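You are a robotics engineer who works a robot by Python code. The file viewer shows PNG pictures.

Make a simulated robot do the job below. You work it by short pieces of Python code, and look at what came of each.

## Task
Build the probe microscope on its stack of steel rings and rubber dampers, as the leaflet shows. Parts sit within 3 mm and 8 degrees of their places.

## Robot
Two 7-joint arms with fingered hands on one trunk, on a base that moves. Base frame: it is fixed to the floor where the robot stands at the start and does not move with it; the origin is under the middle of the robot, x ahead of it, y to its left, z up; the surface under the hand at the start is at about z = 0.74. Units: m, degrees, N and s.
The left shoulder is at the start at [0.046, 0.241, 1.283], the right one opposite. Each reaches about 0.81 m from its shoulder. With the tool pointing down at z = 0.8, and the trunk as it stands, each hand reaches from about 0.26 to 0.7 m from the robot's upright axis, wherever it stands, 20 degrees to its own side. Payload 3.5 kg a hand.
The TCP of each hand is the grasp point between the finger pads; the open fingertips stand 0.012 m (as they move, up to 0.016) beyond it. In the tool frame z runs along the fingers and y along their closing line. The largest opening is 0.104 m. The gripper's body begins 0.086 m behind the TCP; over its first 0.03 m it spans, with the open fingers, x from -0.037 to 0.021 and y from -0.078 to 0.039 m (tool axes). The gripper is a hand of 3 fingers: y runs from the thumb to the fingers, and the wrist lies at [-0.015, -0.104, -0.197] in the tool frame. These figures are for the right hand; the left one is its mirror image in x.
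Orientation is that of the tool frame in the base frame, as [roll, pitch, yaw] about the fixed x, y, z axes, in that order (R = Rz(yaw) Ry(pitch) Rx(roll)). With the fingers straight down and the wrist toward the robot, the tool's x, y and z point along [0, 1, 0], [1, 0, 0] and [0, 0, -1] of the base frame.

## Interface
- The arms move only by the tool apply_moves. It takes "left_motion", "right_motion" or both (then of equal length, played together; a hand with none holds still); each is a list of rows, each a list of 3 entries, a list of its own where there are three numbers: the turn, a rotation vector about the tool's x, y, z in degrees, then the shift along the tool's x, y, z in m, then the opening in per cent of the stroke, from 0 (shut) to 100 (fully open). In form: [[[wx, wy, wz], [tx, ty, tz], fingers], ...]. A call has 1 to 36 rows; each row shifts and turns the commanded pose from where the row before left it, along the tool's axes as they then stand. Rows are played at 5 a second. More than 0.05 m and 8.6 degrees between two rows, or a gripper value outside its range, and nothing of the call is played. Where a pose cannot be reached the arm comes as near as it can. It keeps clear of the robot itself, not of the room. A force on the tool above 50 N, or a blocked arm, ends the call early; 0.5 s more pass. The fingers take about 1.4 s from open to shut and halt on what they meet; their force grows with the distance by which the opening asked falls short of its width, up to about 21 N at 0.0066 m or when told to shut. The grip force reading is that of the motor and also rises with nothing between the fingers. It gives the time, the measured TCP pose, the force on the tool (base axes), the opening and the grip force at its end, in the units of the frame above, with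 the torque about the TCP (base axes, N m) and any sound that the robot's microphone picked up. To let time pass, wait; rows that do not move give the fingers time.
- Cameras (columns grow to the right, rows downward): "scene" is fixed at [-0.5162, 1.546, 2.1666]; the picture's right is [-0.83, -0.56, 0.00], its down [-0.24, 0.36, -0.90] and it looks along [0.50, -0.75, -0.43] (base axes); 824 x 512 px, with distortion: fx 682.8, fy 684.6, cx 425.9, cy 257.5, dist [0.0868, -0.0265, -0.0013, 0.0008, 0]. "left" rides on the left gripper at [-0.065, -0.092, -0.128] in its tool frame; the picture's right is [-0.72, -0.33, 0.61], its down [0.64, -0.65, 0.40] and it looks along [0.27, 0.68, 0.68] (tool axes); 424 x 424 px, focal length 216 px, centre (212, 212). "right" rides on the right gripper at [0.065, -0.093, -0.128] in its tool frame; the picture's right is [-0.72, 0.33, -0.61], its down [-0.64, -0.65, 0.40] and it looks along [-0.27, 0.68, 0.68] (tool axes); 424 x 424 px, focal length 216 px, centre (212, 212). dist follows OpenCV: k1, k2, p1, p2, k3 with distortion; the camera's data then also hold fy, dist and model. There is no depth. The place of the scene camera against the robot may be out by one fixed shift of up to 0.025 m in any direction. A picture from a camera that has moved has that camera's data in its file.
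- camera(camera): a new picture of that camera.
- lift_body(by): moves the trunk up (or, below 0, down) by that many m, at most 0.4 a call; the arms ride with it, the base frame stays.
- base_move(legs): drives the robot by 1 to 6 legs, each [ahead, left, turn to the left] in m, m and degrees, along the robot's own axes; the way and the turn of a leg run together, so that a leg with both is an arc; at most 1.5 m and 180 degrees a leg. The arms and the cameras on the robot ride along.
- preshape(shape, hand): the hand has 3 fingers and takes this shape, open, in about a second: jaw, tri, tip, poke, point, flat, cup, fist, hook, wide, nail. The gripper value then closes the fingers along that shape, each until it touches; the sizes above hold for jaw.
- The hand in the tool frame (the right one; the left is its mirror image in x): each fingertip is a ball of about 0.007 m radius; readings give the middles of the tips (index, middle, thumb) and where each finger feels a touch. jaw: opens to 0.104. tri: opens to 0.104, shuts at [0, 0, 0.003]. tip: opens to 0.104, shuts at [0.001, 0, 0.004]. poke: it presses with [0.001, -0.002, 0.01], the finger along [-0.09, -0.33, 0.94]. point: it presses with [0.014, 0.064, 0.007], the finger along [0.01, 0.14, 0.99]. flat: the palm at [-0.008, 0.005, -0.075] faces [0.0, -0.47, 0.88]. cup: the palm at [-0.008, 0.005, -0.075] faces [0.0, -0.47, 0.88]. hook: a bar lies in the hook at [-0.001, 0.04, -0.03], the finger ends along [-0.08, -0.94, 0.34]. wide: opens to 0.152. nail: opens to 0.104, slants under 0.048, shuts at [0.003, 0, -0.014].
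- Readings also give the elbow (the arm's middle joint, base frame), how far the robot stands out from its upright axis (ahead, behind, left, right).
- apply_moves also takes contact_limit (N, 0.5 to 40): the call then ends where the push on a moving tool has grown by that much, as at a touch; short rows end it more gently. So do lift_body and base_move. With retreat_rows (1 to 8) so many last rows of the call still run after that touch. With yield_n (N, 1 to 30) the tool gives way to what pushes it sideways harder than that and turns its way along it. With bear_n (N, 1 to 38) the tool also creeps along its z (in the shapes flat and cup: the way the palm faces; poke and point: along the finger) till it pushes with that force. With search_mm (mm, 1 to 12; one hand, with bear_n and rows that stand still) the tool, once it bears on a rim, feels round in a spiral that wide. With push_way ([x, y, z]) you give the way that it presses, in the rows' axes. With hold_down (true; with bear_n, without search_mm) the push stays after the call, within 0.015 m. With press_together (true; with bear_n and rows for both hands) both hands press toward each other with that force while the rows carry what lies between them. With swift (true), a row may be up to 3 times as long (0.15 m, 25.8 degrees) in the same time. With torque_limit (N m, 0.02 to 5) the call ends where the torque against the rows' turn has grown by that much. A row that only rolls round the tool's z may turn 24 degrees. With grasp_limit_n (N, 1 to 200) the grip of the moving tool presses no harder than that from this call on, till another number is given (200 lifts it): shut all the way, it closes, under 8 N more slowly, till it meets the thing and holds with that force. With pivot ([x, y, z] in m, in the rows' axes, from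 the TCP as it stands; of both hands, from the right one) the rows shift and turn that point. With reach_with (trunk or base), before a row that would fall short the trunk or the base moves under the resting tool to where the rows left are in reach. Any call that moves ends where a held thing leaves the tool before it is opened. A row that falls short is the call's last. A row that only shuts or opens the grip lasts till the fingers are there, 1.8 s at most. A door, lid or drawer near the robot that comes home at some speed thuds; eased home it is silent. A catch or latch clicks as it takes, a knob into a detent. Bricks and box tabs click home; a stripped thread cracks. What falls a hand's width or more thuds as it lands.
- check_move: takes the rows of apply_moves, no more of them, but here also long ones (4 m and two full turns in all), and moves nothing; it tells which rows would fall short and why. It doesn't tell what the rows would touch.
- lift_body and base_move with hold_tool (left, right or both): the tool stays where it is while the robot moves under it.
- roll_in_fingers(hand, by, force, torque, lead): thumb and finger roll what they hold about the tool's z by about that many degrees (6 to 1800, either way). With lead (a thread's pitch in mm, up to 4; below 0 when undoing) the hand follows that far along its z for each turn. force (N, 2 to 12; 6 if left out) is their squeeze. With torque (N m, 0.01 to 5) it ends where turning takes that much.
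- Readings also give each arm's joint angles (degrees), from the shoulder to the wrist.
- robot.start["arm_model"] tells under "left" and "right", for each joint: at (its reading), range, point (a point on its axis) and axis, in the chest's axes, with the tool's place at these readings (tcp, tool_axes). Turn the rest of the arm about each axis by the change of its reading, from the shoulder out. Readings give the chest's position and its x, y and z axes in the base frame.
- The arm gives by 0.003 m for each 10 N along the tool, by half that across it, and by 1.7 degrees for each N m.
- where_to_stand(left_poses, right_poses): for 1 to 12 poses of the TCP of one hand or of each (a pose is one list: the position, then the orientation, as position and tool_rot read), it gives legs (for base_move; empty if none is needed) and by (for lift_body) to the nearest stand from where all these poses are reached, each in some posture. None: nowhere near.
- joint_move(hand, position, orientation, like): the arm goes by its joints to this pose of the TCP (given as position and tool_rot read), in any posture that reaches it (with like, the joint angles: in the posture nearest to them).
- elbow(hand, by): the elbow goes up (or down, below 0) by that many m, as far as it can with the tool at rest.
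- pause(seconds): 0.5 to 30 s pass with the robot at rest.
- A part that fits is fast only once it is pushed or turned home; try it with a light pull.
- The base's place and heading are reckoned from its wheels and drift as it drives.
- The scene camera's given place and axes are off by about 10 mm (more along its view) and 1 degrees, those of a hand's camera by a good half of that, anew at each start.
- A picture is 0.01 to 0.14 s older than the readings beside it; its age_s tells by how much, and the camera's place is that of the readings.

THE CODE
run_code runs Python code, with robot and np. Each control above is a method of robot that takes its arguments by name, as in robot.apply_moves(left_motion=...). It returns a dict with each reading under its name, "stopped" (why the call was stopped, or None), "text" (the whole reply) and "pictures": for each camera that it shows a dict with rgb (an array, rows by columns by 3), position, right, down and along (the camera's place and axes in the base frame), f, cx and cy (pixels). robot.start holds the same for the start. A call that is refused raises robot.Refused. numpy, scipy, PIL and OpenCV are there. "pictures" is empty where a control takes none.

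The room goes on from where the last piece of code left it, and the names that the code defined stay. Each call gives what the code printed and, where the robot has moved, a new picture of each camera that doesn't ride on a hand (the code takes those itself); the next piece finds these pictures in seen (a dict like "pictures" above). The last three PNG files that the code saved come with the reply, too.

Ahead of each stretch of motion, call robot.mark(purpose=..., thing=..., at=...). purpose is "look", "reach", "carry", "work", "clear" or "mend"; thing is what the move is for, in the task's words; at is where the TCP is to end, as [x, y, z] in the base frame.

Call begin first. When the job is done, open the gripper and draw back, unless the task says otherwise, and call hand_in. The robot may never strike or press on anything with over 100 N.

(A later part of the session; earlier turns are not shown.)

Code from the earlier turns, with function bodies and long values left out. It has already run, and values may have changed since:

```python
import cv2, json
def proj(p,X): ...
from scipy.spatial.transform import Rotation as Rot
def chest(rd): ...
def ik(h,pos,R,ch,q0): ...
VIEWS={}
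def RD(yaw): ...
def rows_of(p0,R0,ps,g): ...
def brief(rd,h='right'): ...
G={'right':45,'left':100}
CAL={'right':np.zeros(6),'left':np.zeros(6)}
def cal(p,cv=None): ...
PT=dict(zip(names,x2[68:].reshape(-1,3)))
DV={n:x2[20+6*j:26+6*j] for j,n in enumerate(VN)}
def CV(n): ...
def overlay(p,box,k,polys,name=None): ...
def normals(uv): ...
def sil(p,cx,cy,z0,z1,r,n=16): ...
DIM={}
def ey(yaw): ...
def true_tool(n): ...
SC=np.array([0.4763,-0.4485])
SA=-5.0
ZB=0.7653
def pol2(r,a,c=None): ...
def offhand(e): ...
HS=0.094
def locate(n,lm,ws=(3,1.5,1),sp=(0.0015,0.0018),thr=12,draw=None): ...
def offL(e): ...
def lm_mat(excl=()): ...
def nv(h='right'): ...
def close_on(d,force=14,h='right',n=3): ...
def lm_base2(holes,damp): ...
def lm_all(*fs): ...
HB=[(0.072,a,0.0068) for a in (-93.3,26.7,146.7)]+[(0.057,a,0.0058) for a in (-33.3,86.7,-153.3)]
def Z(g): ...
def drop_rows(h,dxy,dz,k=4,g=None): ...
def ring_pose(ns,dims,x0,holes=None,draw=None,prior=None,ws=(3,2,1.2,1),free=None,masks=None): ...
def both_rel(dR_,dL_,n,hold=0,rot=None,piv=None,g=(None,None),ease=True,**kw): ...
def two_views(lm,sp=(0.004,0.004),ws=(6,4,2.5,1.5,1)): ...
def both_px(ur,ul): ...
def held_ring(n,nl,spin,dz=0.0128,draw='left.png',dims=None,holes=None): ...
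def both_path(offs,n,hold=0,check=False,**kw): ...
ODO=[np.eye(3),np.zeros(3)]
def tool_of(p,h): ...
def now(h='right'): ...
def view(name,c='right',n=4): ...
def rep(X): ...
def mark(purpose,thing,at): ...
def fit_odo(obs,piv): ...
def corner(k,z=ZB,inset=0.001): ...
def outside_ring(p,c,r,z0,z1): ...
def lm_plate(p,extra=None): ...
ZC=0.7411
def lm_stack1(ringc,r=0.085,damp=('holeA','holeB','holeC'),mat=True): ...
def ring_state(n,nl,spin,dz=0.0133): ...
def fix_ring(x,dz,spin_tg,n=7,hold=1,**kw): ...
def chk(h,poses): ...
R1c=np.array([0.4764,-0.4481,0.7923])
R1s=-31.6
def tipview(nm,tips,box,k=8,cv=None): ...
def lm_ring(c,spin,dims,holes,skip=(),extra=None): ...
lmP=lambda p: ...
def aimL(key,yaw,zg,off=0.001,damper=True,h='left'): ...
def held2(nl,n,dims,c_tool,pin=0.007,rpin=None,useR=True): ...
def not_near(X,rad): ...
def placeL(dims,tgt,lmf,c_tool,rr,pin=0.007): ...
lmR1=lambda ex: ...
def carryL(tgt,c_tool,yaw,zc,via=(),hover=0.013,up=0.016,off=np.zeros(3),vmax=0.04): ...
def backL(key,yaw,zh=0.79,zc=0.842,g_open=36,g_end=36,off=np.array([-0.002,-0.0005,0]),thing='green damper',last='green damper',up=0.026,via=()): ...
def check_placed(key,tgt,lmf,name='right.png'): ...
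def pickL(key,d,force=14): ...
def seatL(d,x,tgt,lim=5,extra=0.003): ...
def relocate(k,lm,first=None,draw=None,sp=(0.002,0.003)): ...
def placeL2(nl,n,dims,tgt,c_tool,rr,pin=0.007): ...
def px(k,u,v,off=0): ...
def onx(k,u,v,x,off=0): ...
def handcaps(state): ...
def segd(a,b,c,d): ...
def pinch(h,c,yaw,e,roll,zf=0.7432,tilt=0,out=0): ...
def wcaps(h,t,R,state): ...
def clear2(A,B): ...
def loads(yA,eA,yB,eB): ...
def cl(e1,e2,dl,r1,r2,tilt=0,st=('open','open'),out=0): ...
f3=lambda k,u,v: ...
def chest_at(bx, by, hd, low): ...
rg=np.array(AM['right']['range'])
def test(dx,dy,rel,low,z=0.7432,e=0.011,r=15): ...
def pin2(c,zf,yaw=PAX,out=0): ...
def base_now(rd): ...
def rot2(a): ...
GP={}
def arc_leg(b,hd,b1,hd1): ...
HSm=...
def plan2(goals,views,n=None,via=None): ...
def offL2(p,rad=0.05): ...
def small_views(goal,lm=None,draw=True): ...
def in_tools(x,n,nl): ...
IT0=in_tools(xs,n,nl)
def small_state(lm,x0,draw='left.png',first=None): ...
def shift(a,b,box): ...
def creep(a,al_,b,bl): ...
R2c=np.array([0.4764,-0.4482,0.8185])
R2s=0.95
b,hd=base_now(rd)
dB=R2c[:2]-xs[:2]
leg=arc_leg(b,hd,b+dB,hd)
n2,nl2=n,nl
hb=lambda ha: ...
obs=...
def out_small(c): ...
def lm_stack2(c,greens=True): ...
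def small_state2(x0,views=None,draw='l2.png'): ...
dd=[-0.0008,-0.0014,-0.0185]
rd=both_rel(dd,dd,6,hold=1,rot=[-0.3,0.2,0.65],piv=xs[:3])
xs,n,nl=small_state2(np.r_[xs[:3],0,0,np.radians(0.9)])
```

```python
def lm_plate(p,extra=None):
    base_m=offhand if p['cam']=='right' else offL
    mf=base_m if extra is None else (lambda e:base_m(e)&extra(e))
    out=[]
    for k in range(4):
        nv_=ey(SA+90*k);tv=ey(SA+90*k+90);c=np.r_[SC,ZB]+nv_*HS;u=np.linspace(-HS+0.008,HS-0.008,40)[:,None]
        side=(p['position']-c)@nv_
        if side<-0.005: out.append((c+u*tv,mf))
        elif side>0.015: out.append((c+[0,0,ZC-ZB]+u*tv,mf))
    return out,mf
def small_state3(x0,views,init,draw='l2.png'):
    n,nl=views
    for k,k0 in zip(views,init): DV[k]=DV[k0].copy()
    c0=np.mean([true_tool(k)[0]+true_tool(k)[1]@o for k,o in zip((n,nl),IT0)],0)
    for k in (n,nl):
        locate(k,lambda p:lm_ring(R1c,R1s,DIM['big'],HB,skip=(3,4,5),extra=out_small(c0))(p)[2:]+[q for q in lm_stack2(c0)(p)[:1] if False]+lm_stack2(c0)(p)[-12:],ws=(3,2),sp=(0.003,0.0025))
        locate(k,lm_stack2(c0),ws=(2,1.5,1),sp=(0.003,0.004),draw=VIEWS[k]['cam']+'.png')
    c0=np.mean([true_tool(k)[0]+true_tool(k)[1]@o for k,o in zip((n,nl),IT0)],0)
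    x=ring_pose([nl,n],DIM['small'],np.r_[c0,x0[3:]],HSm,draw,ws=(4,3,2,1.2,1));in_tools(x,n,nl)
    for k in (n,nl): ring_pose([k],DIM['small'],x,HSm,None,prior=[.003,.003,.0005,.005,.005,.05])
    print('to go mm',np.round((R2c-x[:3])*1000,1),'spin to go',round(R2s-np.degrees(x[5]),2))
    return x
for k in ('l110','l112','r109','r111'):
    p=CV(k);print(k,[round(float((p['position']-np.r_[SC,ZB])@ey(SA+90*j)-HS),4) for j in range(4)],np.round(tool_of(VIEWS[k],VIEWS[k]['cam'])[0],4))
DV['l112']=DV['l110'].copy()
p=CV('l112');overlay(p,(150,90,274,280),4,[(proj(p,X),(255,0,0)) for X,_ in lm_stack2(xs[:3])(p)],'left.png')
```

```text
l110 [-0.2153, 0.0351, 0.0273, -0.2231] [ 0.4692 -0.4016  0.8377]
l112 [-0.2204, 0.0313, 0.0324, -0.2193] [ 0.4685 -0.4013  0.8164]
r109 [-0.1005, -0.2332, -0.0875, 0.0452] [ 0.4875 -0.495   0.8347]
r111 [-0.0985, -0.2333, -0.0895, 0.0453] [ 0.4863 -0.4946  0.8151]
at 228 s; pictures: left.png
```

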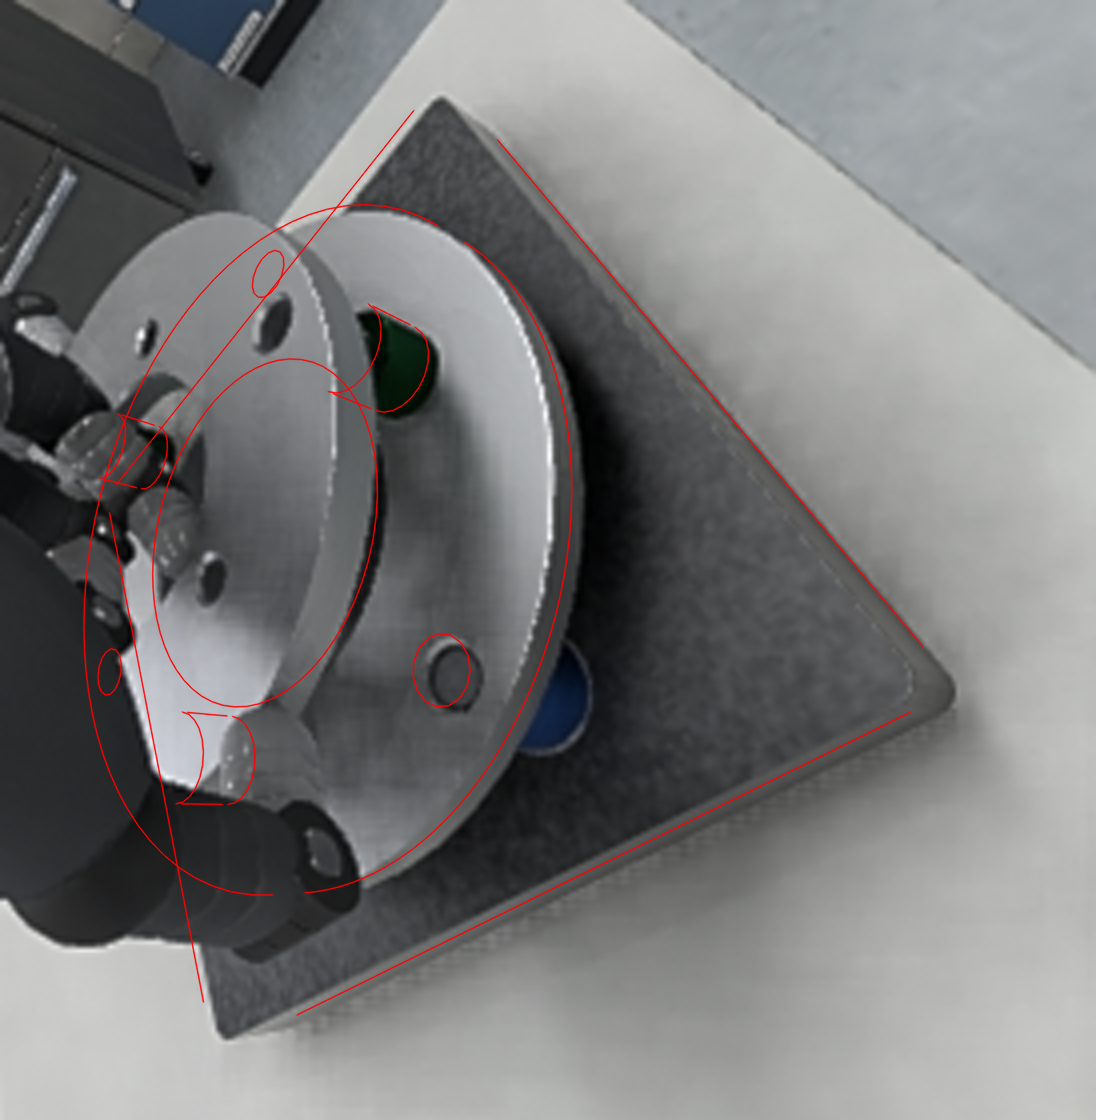

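```python
def coarse(k,lm,rng=0.005,st=0.001,init=None):
    v=VIEWS[k];h=v['cam'];x0=np.zeros(6) if init is None else np.array(init,float);p=cal(v,CAL[h]+x0)
    im=cv2.GaussianBlur(v['rgb'].astype(np.float32),(0,0),0.8);gx=cv2.Sobel(im,cv2.CV_32F,1,0)/8;gy=cv2.Sobel(im,cv2.CV_32F,0,1)/8
    Xs=[];Ns=[]
    for X,mf in lm(p):
        uv=proj(p,X);ok=((X-p['position'])@p['along']>0.03)&(uv>6).all(1)&(uv<417).all(1)
        if mf is not None: ok&=mf(uv)
        Xs.append(X[ok]);Ns.append(normals(uv)[ok])
    Xs=np.vstack(Xs);Ns=np.vstack(Ns);t,R=tool_of(v,h);best=(-1,None);gr=np.arange(-rng,rng+1e-9,st)
    D=np.array(np.meshgrid(gr,gr,gr)).reshape(3,-1).T
    uv=proj(p,(Xs[None]-(D@R.T)[:,None]).reshape(-1,3)).reshape(len(D),-1,2).astype(np.float32)
    a=cv2.remap(gx,uv[...,0],uv[...,1],cv2.INTER_LINEAR);b_=cv2.remap(gy,uv[...,0],uv[...,1],cv2.INTER_LINEAR)
    m=np.linalg.norm(a*Ns[None,:,0,None]+b_*Ns[None,:,1,None],axis=2);sc=np.sqrt(m).mean(1)*(1-0.04*(np.linalg.norm(D,axis=1)/rng)**2)
    j=np.argmax(sc);DV[k]=x0+np.r_[D[j],0,0,0];return DV[k]
def loc(k,lm,init=None,draw=None,rng=0.005,sp=(0.003,0.004)):
    coarse(k,lm,rng=rng,init=init);return locate(k,lm,ws=(2,1.5,1),sp=sp,draw=draw)
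ROT0=np.r_[0,0,0,np.radians([0,0,-0.5])]
def small_state4(x0,views=None,draw='l2.png'):
    n,nl=views or (nv(),nv('left'))
    for k in (n,nl): DV.pop(k,None)
    c0=np.mean([true_tool(k)[0]+true_tool(k)[1]@o for k,o in zip((n,nl),IT0)],0)
    for k in (n,nl): loc(k,lm_stack2(c0),ROT0,draw=VIEWS[k]['cam']+'.png')
    c0=np.mean([true_tool(k)[0]+true_tool(k)[1]@o for k,o in zip((n,nl),IT0)],0)
    x=ring_pose([nl,n],DIM['small'],np.r_[c0,x0[3:]],HSm,draw,ws=(4,3,2,1.2,1));in_tools(x,n,nl)
    for k in (n,nl): ring_pose([k],DIM['small'],x,HSm,None,prior=[.003,.003,.0005,.005,.005,.05])
    print('to go mm',np.round((R2c-x[:3])*1000,1),'spin to go',round(R2s-np.degrees(x[5]),2))
    return x,n,nl
xs,n,nl=small_state4(np.r_[xs[:3],0,0,np.radians(0.9)],('r111','l112'))
```

```text
locate r111 n 113 med 0.1 [-2.37 -2.44  1.38] [-0.02  0.38 -0.62] sd [0.46 0.33 0.2 ]
locate l112 n 173 med 0.1 [0.15 1.73 1.39] [-0.21 -0.11 -0.53] sd [0.26 0.21 0.18]
ring [ 0.4769 -0.4483  0.8294] tilt [-0.12  1.2 ] spin 0.29 (228, 0.21)
ring in right tool [ 0.011   0.0483 -0.0143] left tool [ 0.0076  0.046  -0.0119]
ring [ 0.4769 -0.448   0.8293] tilt [0.48 1.17] spin 0.05 (116, 0.19)
ring [ 0.4769 -0.4485  0.8293] tilt [-0.25  1.  ] spin 0.49 (108, 0.16)
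to go mm [ -0.5   0.1 -10.9] spin to go 0.66
at 228 s; pictures: right.png, left.png, l2.png
```

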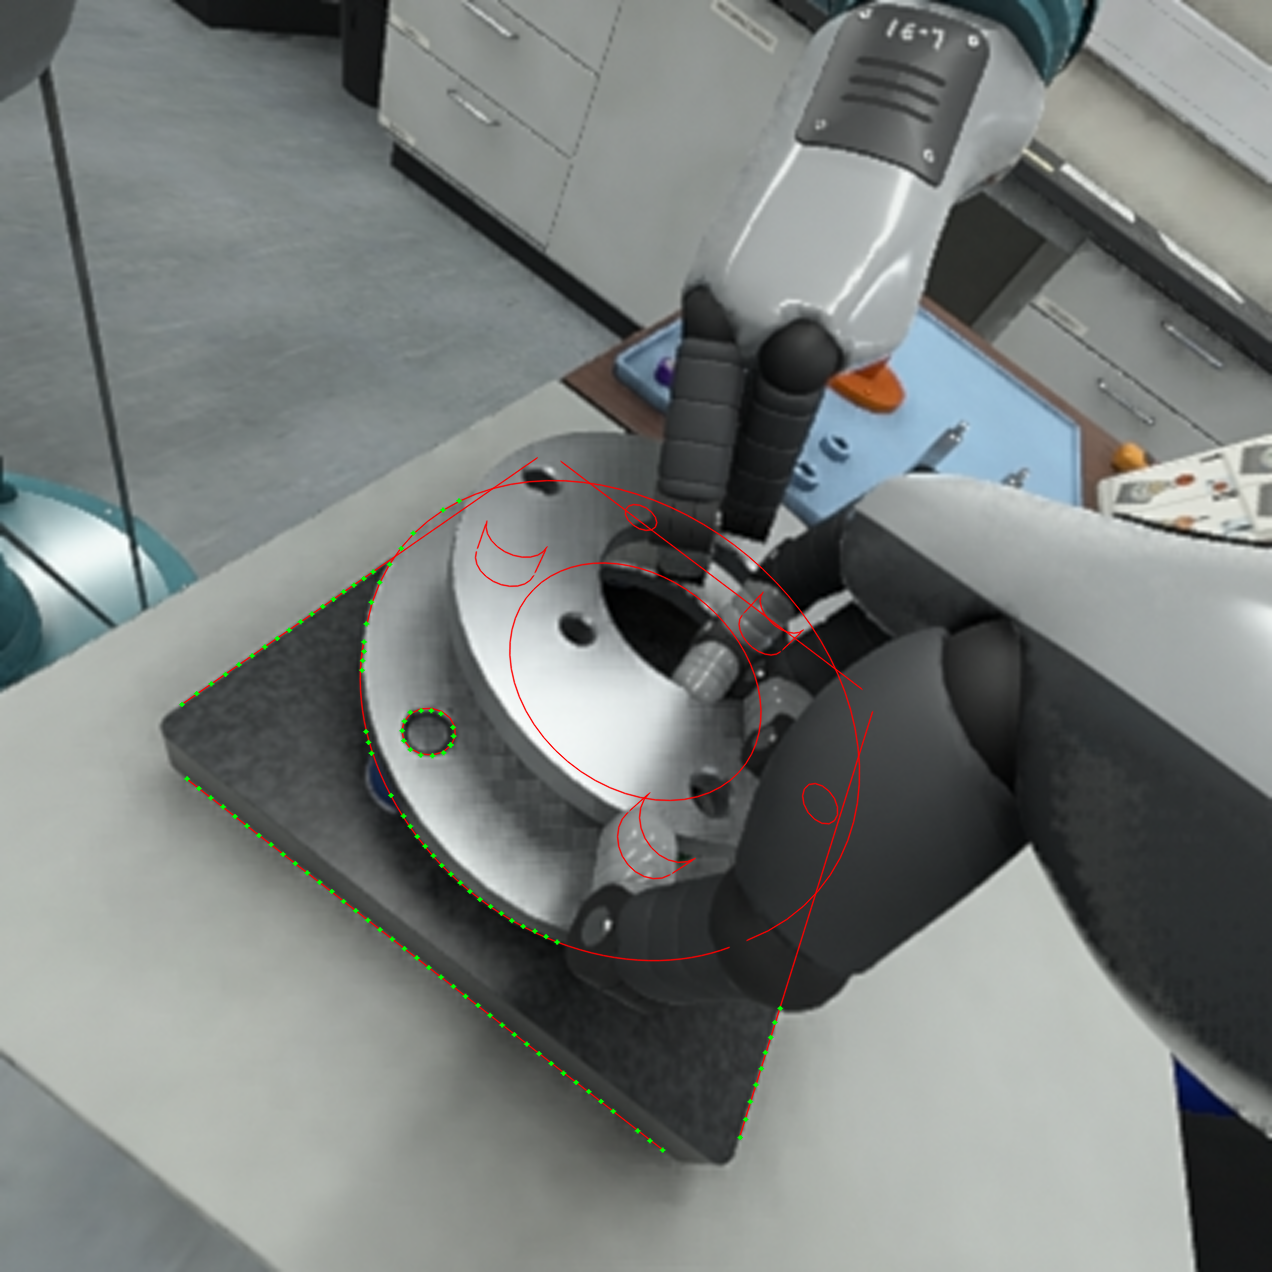

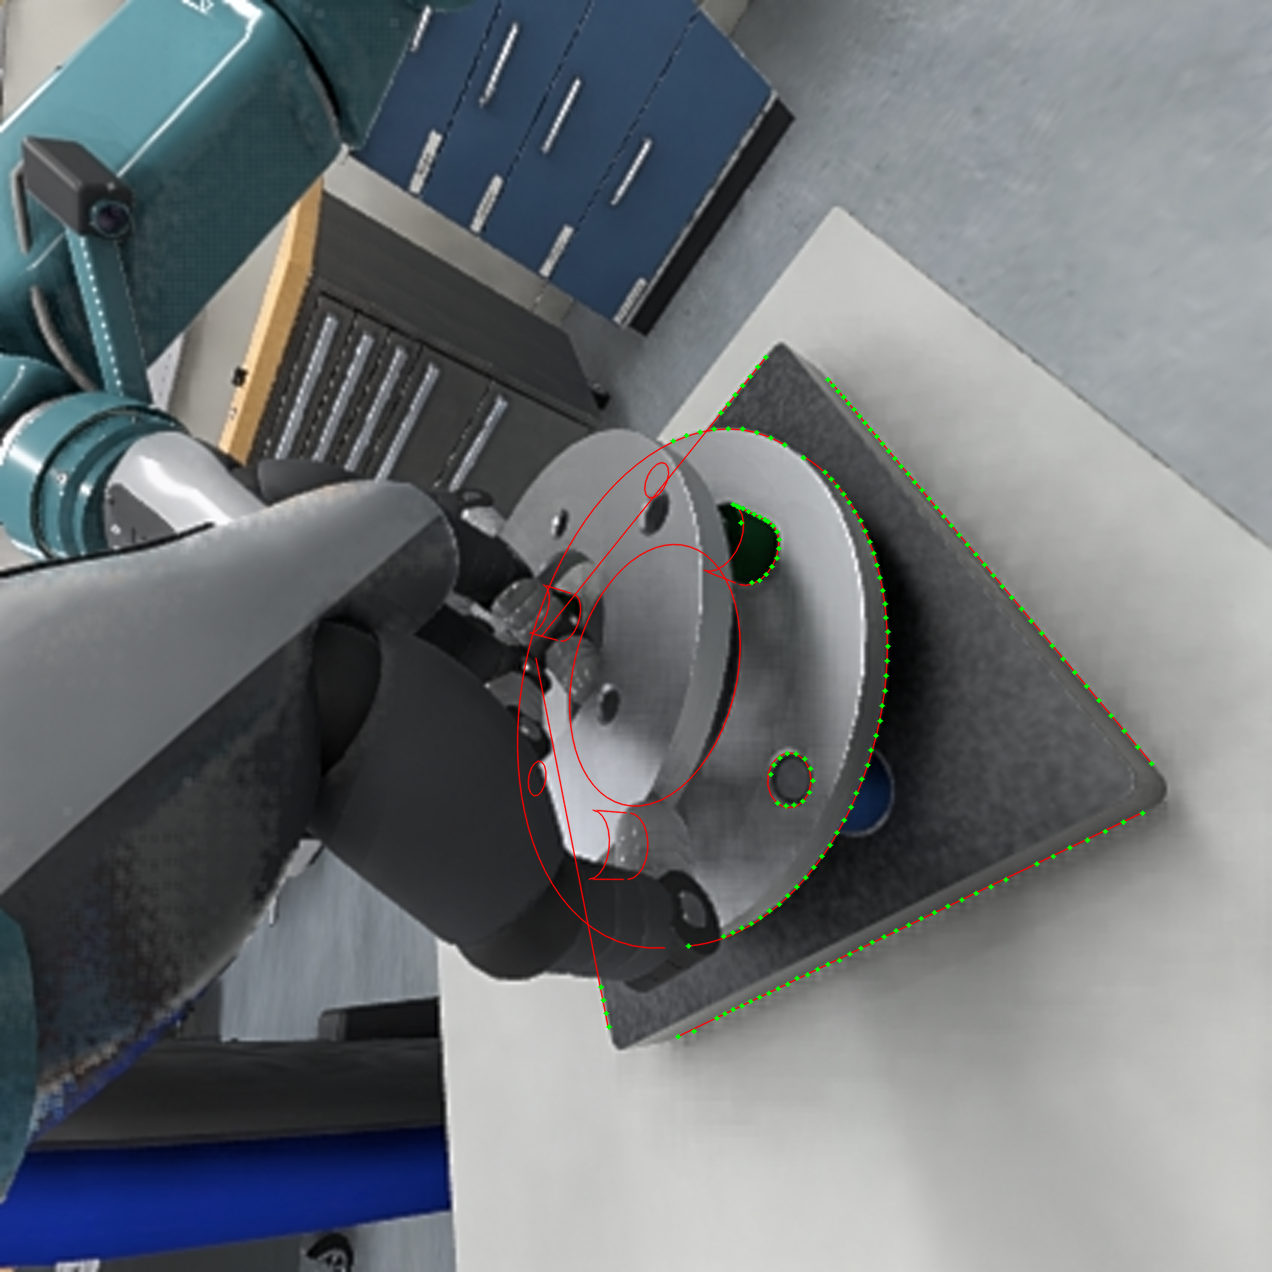

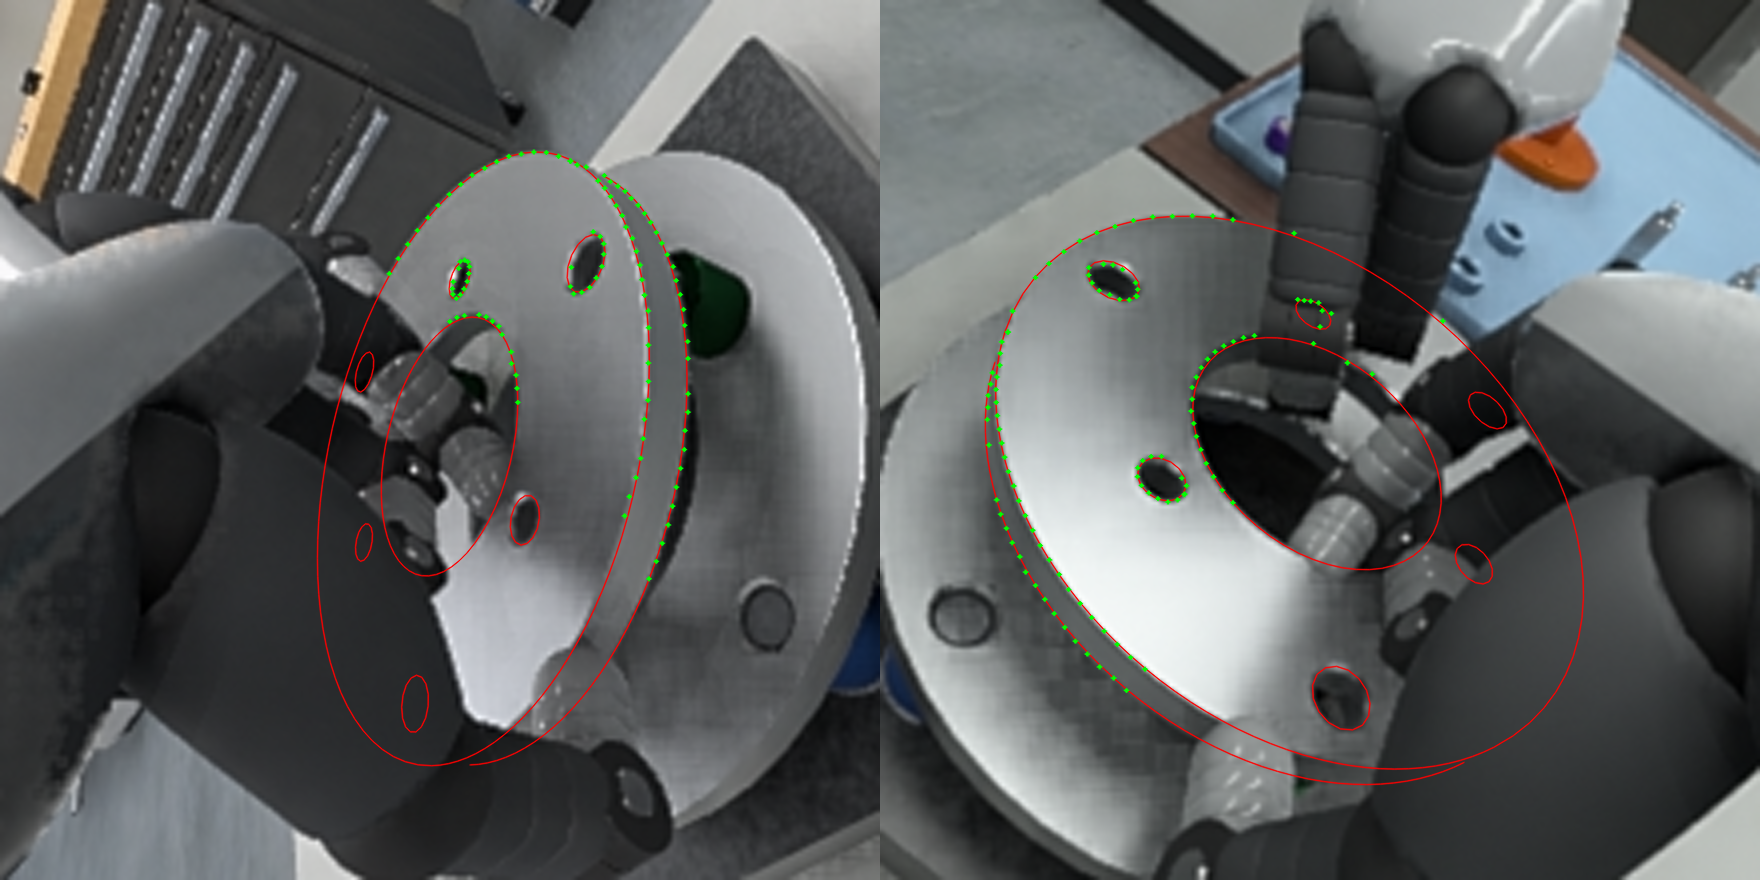

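```python
mark('carry','small ring',now('right')[0]+[0,0,-0.011])
d=np.array([-0.0005,0.0001,0]);mo={};P0={}
for h in ('right','left'):
    p0,R0=now(h);ps=[];P0[h]=p0
    for a,z in [(0.6,0.0006),(1,0.0018),(1,0.0038),(1,0.006),(1,0.0082),(1,0.0104),(1,0.0124),(1,0.0142)]:
        Q=Rot.from_rotvec(np.array([0,-0.5,0.55])*a,degrees=True).as_matrix()
        ps.append((xs[:3]+Q@(p0-xs[:3])+d*a-[0,0,z],Q@R0))
    mo[h+'_motion']=rows_of(p0,R0,ps,0)
rd=robot.apply_moves(**mo,contact_limit=7);brief(rd);brief(rd,'left')
for h in P0: print(h,np.round((now(h)[0]-P0[h])*1000,1))
xs,n,nl=small_state4(np.r_[xs[:3],0,0,np.radians(0.9)])
```

```text
{'stopped': None, 'time_s': 230.1, 'position': [0.491, -0.4917, 0.8031], 'tool_rot': [-179.2, -14.2, -176.2], 'force': [-1.7, -2.2, 2.8], 'moment': [-0.19, -0.05, 0.12], 'opening': 0.0307, 'finger_force': 21.1, 'shape': 'nail', 'fingertips': [[0.0014, 0.0234, -0.0128], [-0.0088, -0.0028, -0.0583], [0.0023, -0.0251, -0.0151]], 'touch': [[0.0015, 0.02, -0.0119], None, [0.0008, -0.0197, -0.0085]], 'joint angles': [62.9, 22.3, -36.5, 76.5, 80.8, -96.3, -45.2], 'elbow': [0.3261, -0.7298, 0.9238]}
  >> ["left joints allow a turn about the tool's z of: [150.0, -140.0]", "right joints allow a turn about the tool's z of: [210.0, -50.0]"]
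{'stopped': None, 'time_s': 230.1, 'position': [0.4712, -0.3957, 0.8037], 'tool_rot': [179.7, -15.4, 4.6], 'force': [3.6, 2.9, -0.1], 'moment': [0.05, 0.11, 0.12], 'opening': 0.033, 'finger_force': 21.5, 'shape': 'nail', 'fingertips': [[-0.0024, 0.0224, -0.0137], [0.0086, -0.0029, -0.0586], [-0.001, -0.0276, -0.0146]], 'touch': [[-0.0028, 0.0194, -0.0143], None, [0.0025, -0.0212, -0.0093]], 'joint angles': [80.1, 23.2, -77.8, 97.1, 71.4, -55.2, -27.9], 'elbow': [0.2781, -0.0593, 0.9846]}
  >> ["left joints allow a turn about the tool's z of: [150.0, -140.0]", "right joints allow a turn about the tool's z of: [210.0, -50.0]"]
right [ -0.3   0.6 -10.4]
left [ -1.7  -0.2 -11.4]
locate r113 n 113 med 0.08 [-1.97 -2.92  2.05] [ 0.14  0.17 -0.54] sd [0.42 0.3  0.18]
locate l114 n 165 med 0.11 [1.53 1.58 2.52] [-0.36 -0.11 -0.36] sd [0.26 0.19 0.17]
ring [ 0.4765 -0.4486  0.8182] tilt [-0.48  0.07] spin 0.51 (229, 0.18)
ring in right tool [ 0.0109  0.0483 -0.0144] left tool [ 0.0076  0.0459 -0.0125]
ring [ 0.4763 -0.4482  0.8179] tilt [-0.11 -0.03] spin 0.56 (119, 0.19)
ring [ 0.4767 -0.4492  0.8178] tilt [-0.66  0.05] spin 0.48 (111, 0.18)
to go mm [-0.1  0.4  0.3] spin to go 0.44
at 230 s; pictures: scene, right.png, left.png, l2.png
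```

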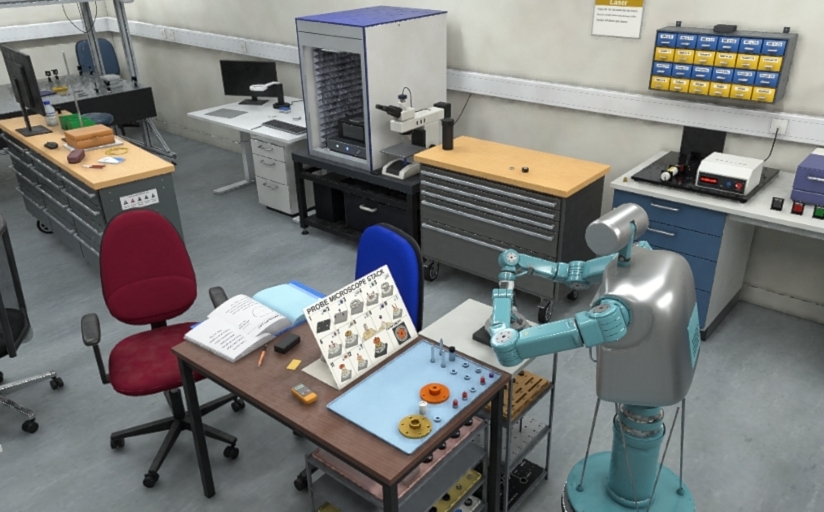

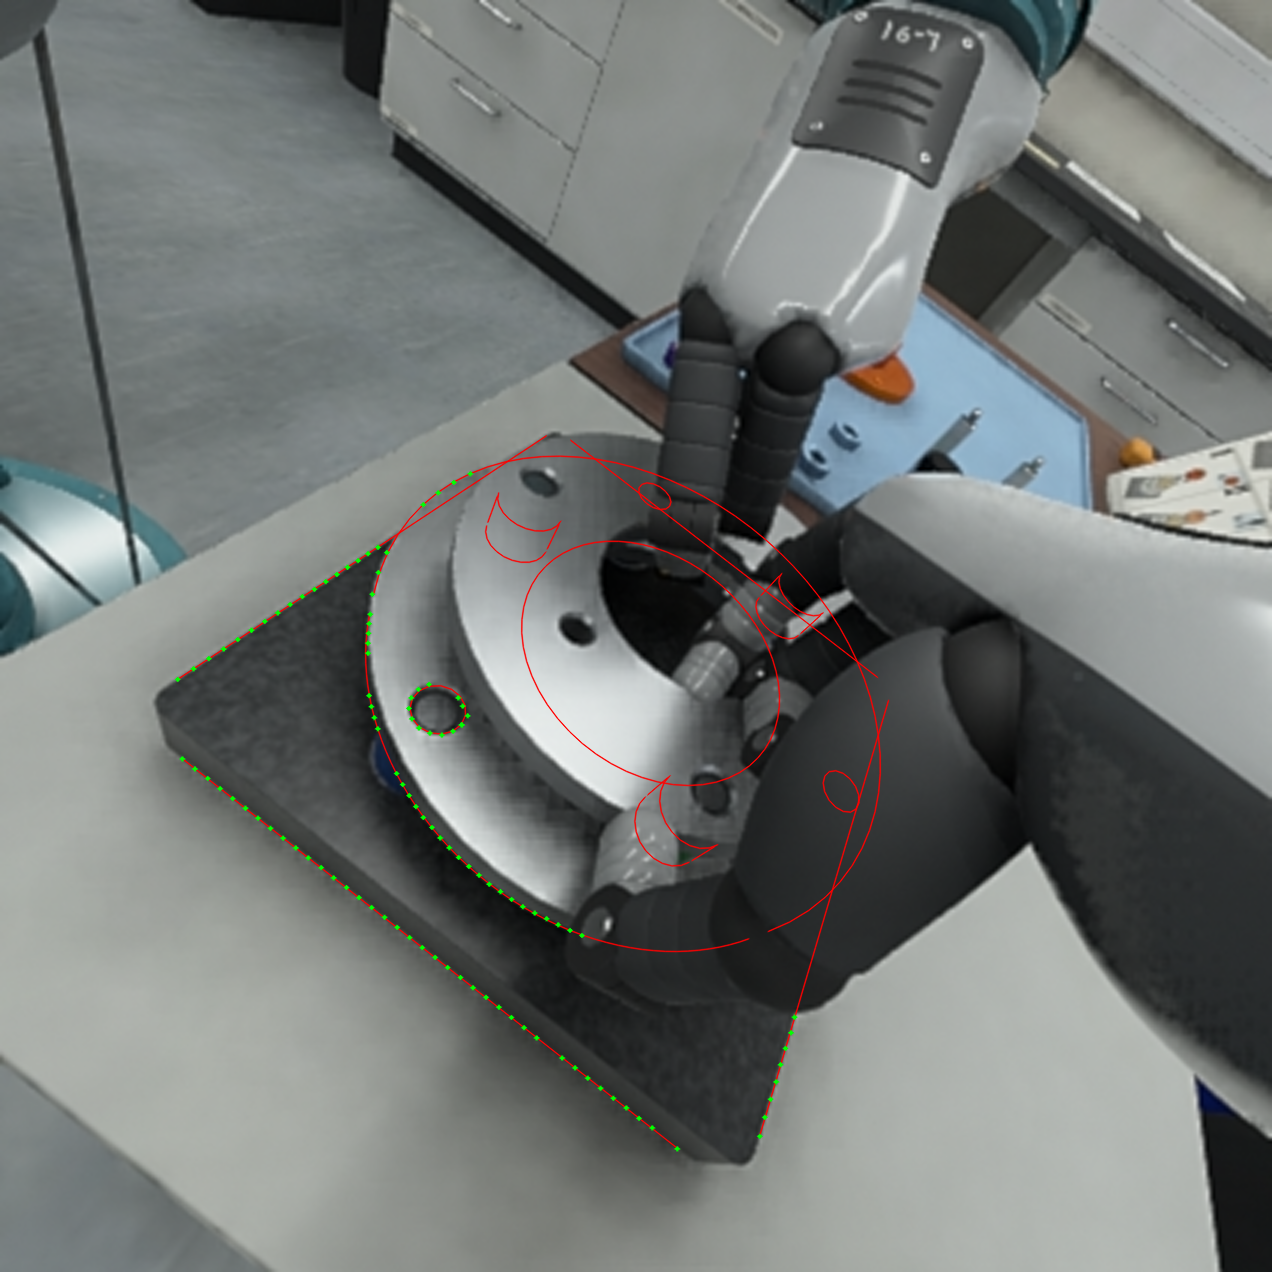

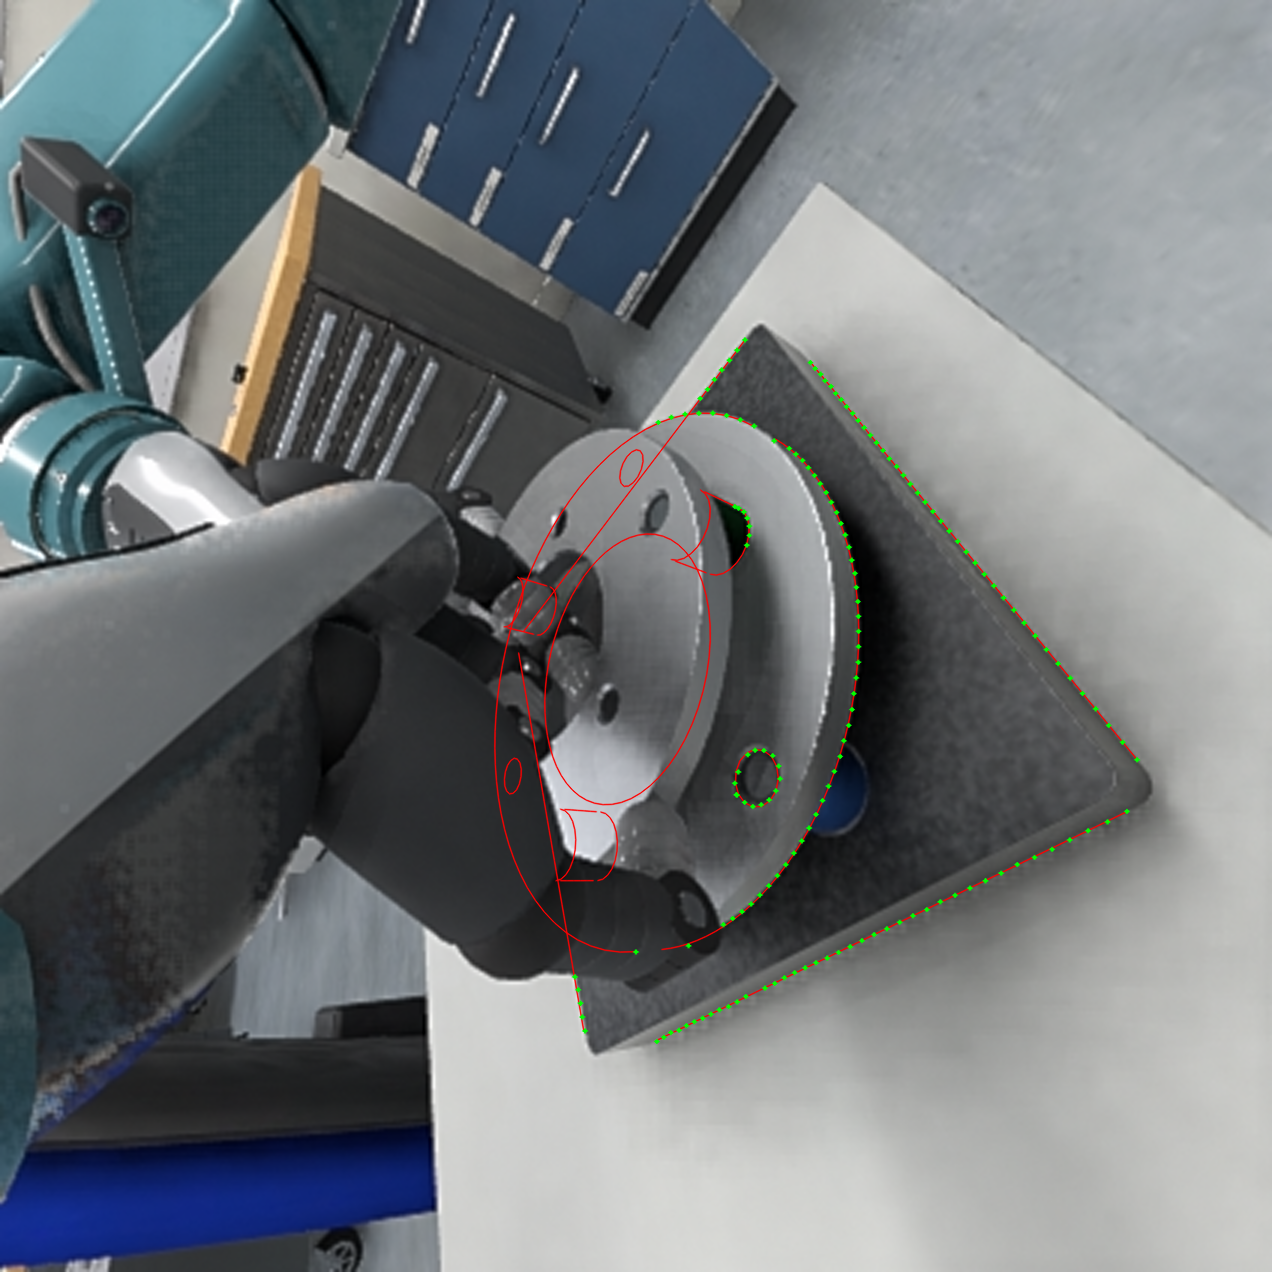

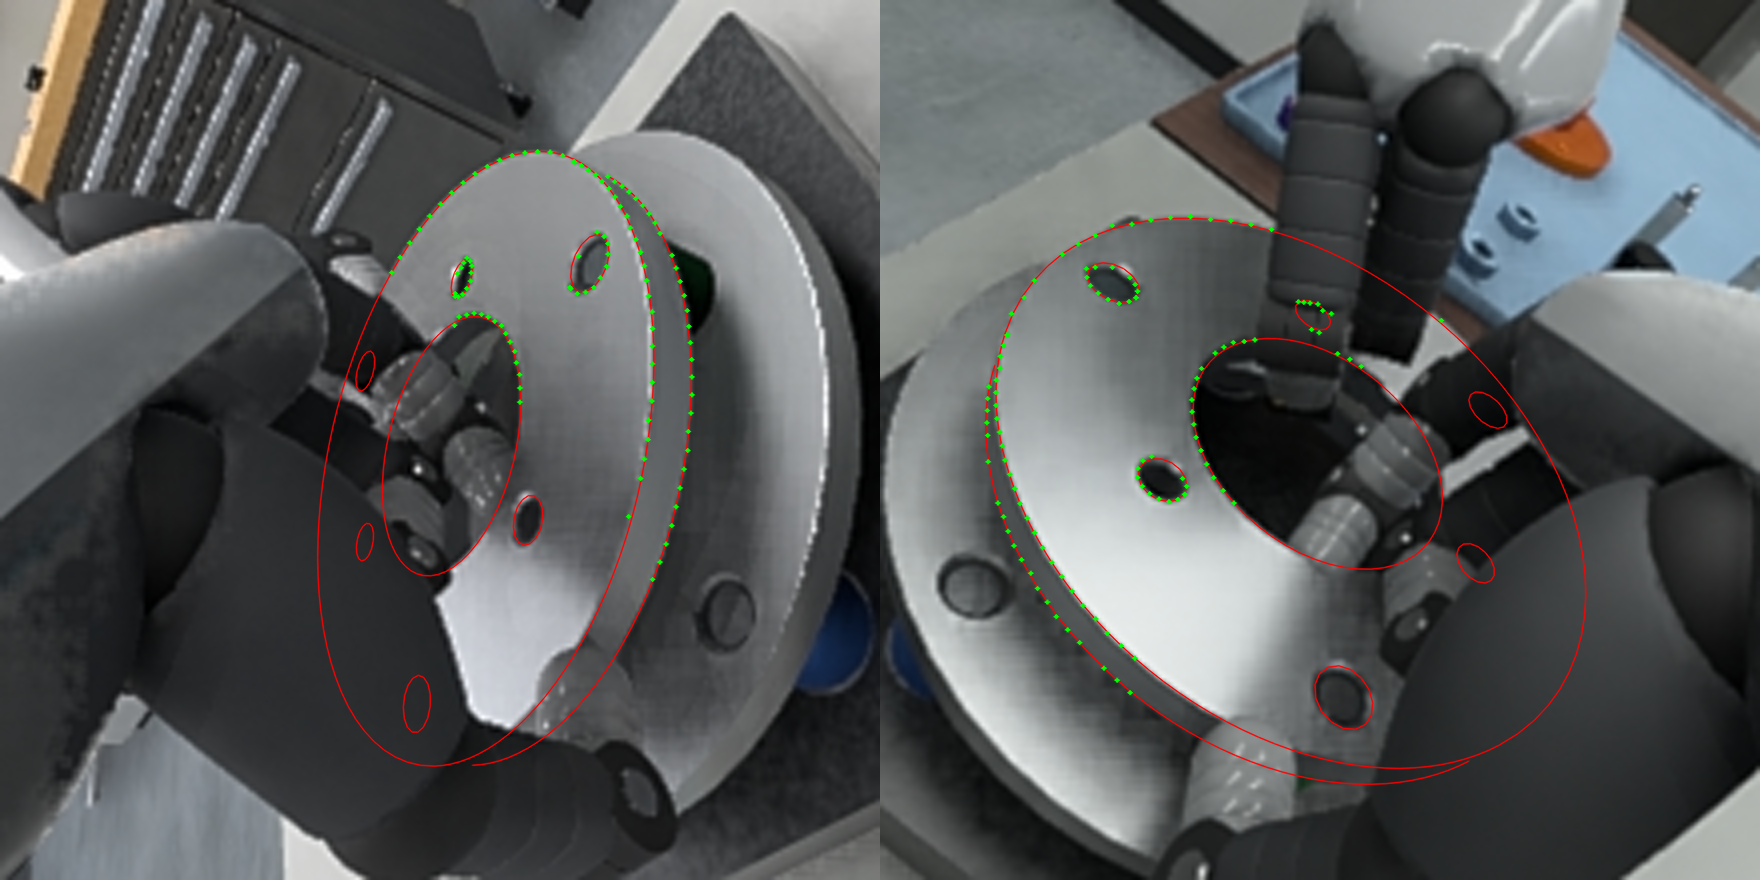

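```python
S0=np.r_[R2c[:2],0]
seq=[((0.468,-0.40,0.84),-88),((0.44,-0.25,0.85),-30),((0.4077,-0.139,0.84),-10),((0.4077,-0.139,0.766),-10),((0.4077,-0.139,0.85),-10),(S0+[0.04,0,0.86],-35),(S0+[0.04,0,0.83],-35),((0.4228,0.0168,0.85),0),((0.4228,0.0168,0.766),0),((0.4228,0.0168,0.85),0),(S0+[-0.02,-0.035,0.86],-35),(S0+[-0.02,-0.035,0.83],-35)]
chk('left',seq)
ch=chest(rd);q=np.array(rd['left_joint angles'])
for nm,pos,yw in [('red3',(0.4077,-0.139,0.766),-10),('red3 hi',(0.4077,-0.139,0.86),-10),('red1',(0.4228,0.0168,0.766),0),('brass',(0.474,0.172,0.765),35),('tube',(0.495,0.098,0.775),20),('purple',(0.403,-0.19,0.755),-10),('purple hi',(0.403,-0.19,0.89),-10),('post1',(0.624,-0.155,0.79),0),('post3',(0.624,-0.21,0.79),-10),('orange',(0.514,0,0.77),0),('orange',(0.514,0,0.77),60),('stack lo',S0+[0,0,0.83],-35),('stack lo',S0+[0,0,0.85],-56),('stack hi',S0+[0,0,0.94],-35),('stack hi',S0+[0,0,0.93],0),('stack hi',S0+[0,0,0.93],-60),('stack hi',S0+[0,0,0.98],-35)]:
    qq,err,el=ik('left',rep(pos),ODO[0].T@RD(yw),ch,np.array([45,20,-50,90,30,-60,10.]));print(nm,yw,round(float(err),1),np.round(qq).astype(int),int(np.minimum(qq-rg[:,0],rg[:,1]-qq).min()),np.round(el,3))
parkR=np.array([0.437,-0.640,0.85]);chk('right',[((0.487,-0.495,0.83),92),(parkR,65)])
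```

```text
left every row is in reach
left fingertips at the last pose, as now bent (base frame): [[0.479, -0.494, 0.842], [0.463, -0.471, 0.886], [0.438, -0.465, 0.842]]
red3 -10 0.0 [ 30  50 -28 125  36 -73  29] 19 [0.076 0.044 0.903]
red3 hi -10 0.0 [ 43  51 -25 130  48 -88  32] 13 [0.112 0.055 0.932]
red1 0 0.0 [ 29  70 -26 108  53 -53  25] 35 [0.042 0.097 0.986]
brass 35 0.0 [ 42  55 -18  78  38 -64  32] 50 [0.1   0.067 0.946]
tube 20 0.0 [ 43  53 -21  85  42 -65  24] 49 [0.109 0.062 0.941]
purple -10 0.0 [ 30  41 -33 126  27 -79  32] 17 [0.091 0.01  0.872]
purple hi -10 0.0 [  51   41  -29  134   45 -101   37] 9 [0.162 0.02  0.92 ]
post1 0 0.0 [ 66  21 -39  70  31 -70  20] 43 [ 0.252 -0.066  0.934]
post3 -10 0.0 [ 67  17 -41  69  34 -69  14] 39 [ 0.262 -0.086  0.935]
orange 0 0.0 [ 46  48 -28  90  47 -65  13] 50 [0.129 0.046 0.929]
orange 60 0.0 [ 48  28 -23  89   3 -98  65] 16 [ 0.182 -0.032  0.886]
stack lo -35 0.0 [ 61   2 -52  97  29 -87  22] 24 [ 0.257 -0.169  0.901]
stack lo -56 0.0 [ 67   4 -51  92  48 -82   1] 27 [ 0.274 -0.153  0.927]
stack hi -35 0.0 [ 74  -1 -47  98  38 -99  25] 16 [ 0.297 -0.179  0.964]
stack hi 0 0.0 [  74   -8  -53   96   18 -113   55] 2 [ 0.295 -0.218  0.964]
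stack hi -60 0.0 [ 76   2 -47  91  56 -90   0] 25 [ 0.3   -0.16   0.971]
stack hi -35 0.0 [  80   -3  -45   96   41 -102   26] 12 [ 0.309 -0.185  0.992]
right every row is in reach
right fingertips at the last pose, as now bent (base frame): [[0.452, -0.617, 0.86], [0.452, -0.645, 0.906], [0.433, -0.661, 0.862]]
at 230 s; pictures: scene
```

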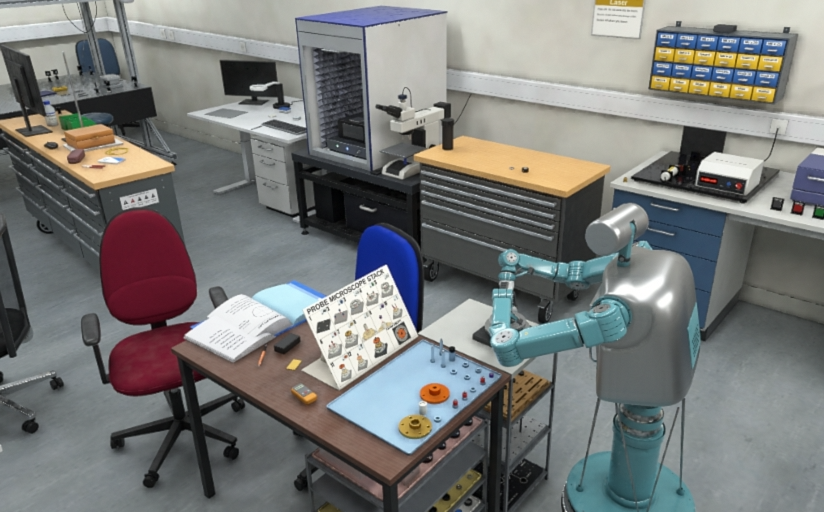

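```python
mark('clear','small ring',now('right')[0]+[0,0,0.09])
mo={}
for h,gg in (('right',45),('left',44)):
    p0,R0=now(h)
    mo[h+'_motion']=[Z(gg)]*3+rows_of(p0,R0,[(p0+[0,0,z]-R0[:,1]*o,R0) for z,o in ((0.003,0),(0.010,0),(0.02,0.002))],gg);G[h]=gg
rd=robot.apply_moves(**mo);brief(rd);brief(rd,'left')
if rd['stopped'] is None and max(np.linalg.norm(rd[h+'_force']) for h in('right','left'))<4:
    rd=robot.lift_body(by=0.07);brief(rd);brief(rd,'left');print(rd['chest position'])
n=nv();nl=nv('left');print(n,nl)
for k in (n,nl): loc(k,lm_stack2(R2c),ROT0,draw=VIEWS[k]['cam']+'.png')
xs=ring_pose([nl,n],DIM['small'],np.r_[R2c,0,0,np.radians(0.6)],HSm,'l2.png',ws=(3,2,1.2,1))
xs2=ring_pose([nl,n],DIM['small'],np.r_[R2c,0,0,np.radians(0.6)],HSm,None,ws=(3,2,1.2,1),free=[0,1,2,5])
```

```text
{'stopped': None, 'time_s': 233.1, 'position': [0.4915, -0.4925, 0.8224], 'tool_rot': [-179.6, -14.6, -176.2], 'force': [0.9, 0.0, 0.5], 'moment': [-0.02, -0.01, 0.0], 'opening': 0.0465, 'finger_force': 0.0, 'shape': 'nail', 'fingertips': [[0.0017, 0.0317, -0.0139], [-0.0094, -0.0034, -0.0471], [0.0012, -0.0309, -0.0137]], 'joint angles': [64.4, 22.5, -35.6, 77.4, 82.1, -98.0, -43.4], 'elbow': [0.3353, -0.7326, 0.9301]}
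  >> ["left joints allow a turn about the tool's z of: [150.0, -130.0]", "right joints allow a turn about the tool's z of: [220.0, -50.0]"]
{'stopped': None, 'time_s': 233.1, 'position': [0.4716, -0.3962, 0.8233], 'tool_rot': [179.7, -15.3, 4.3], 'force': [0.8, -0.1, -0.4], 'moment': [0.01, 0.0, -0.01], 'opening': 0.0462, 'finger_force': 0.1, 'shape': 'nail', 'fingertips': [[-0.0013, 0.0298, -0.014], [0.0096, -0.0039, -0.0469], [0.0003, -0.031, -0.0156]], 'joint angles': [81.8, 23.7, -76.6, 98.7, 73.0, -57.2, -27.4], 'elbow': [0.2781, -0.0557, 0.9908]}
  >> ["left joints allow a turn about the tool's z of: [150.0, -130.0]", "right joints allow a turn about the tool's z of: [220.0, -50.0]"]
{'stopped': None, 'time_s': 234.6, 'position': [0.4923, -0.494, 0.8913], 'tool_rot': [-179.3, -14.5, -176.4], 'force': [0.2, -0.5, 0.0], 'moment': [-0.03, 0.03, -0.02], 'opening': 0.0465, 'finger_force': 0.0, 'shape': 'nail', 'fingertips': [[0.0017, 0.0317, -0.0139], [-0.0094, -0.0034, -0.0471], [0.0012, -0.0309, -0.0137]], 'joint angles': [62.5, 17.2, -31.5, 68.0, 76.3, -101.0, -48.8], 'elbow': [0.3166, -0.7067, 1.0076]}
{'stopped': None, 'time_s': 234.6, 'position': [0.471, -0.3966, 0.8926], 'tool_rot': [179.7, -15.3, 4.3], 'force': [1.2, -0.6, -0.1], 'moment': [0.0, 0.0, -0.01], 'opening': 0.0462, 'finger_force': 0.1, 'shape': 'nail', 'fingertips': [[-0.0013, 0.0298, -0.014], [0.0096, -0.0039, -0.0469], [0.0003, -0.031, -0.0156]], 'joint angles': [68.3, 18.1, -61.9, 91.6, 68.4, -67.1, -37.1], 'elbow': [0.2494, -0.0875, 1.0241]}
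[0.0108, -0.43, 1.1676]
r115 l116
locate r115 n 127 med 0.11 [-3.89 -7.76  2.7 ] [-0.82  0.36 -0.77] sd [0.9  0.45 0.4 ]
locate l116 n 154 med 0.23 [-7.53 -8.07  5.83] [-1.6   1.09 -1.27] sd [0.69 0.49 0.38]
ring [ 0.4762 -0.4467  0.8161] tilt [-1.79 -2.68] spin 1.38 (312, 0.35)
ring [ 0.4773 -0.4488  0.8174] tilt [0. 0.] spin 1.73 (254, 0.41)
at 235 s; pictures: scene, right.png, left.png, l2.png
```

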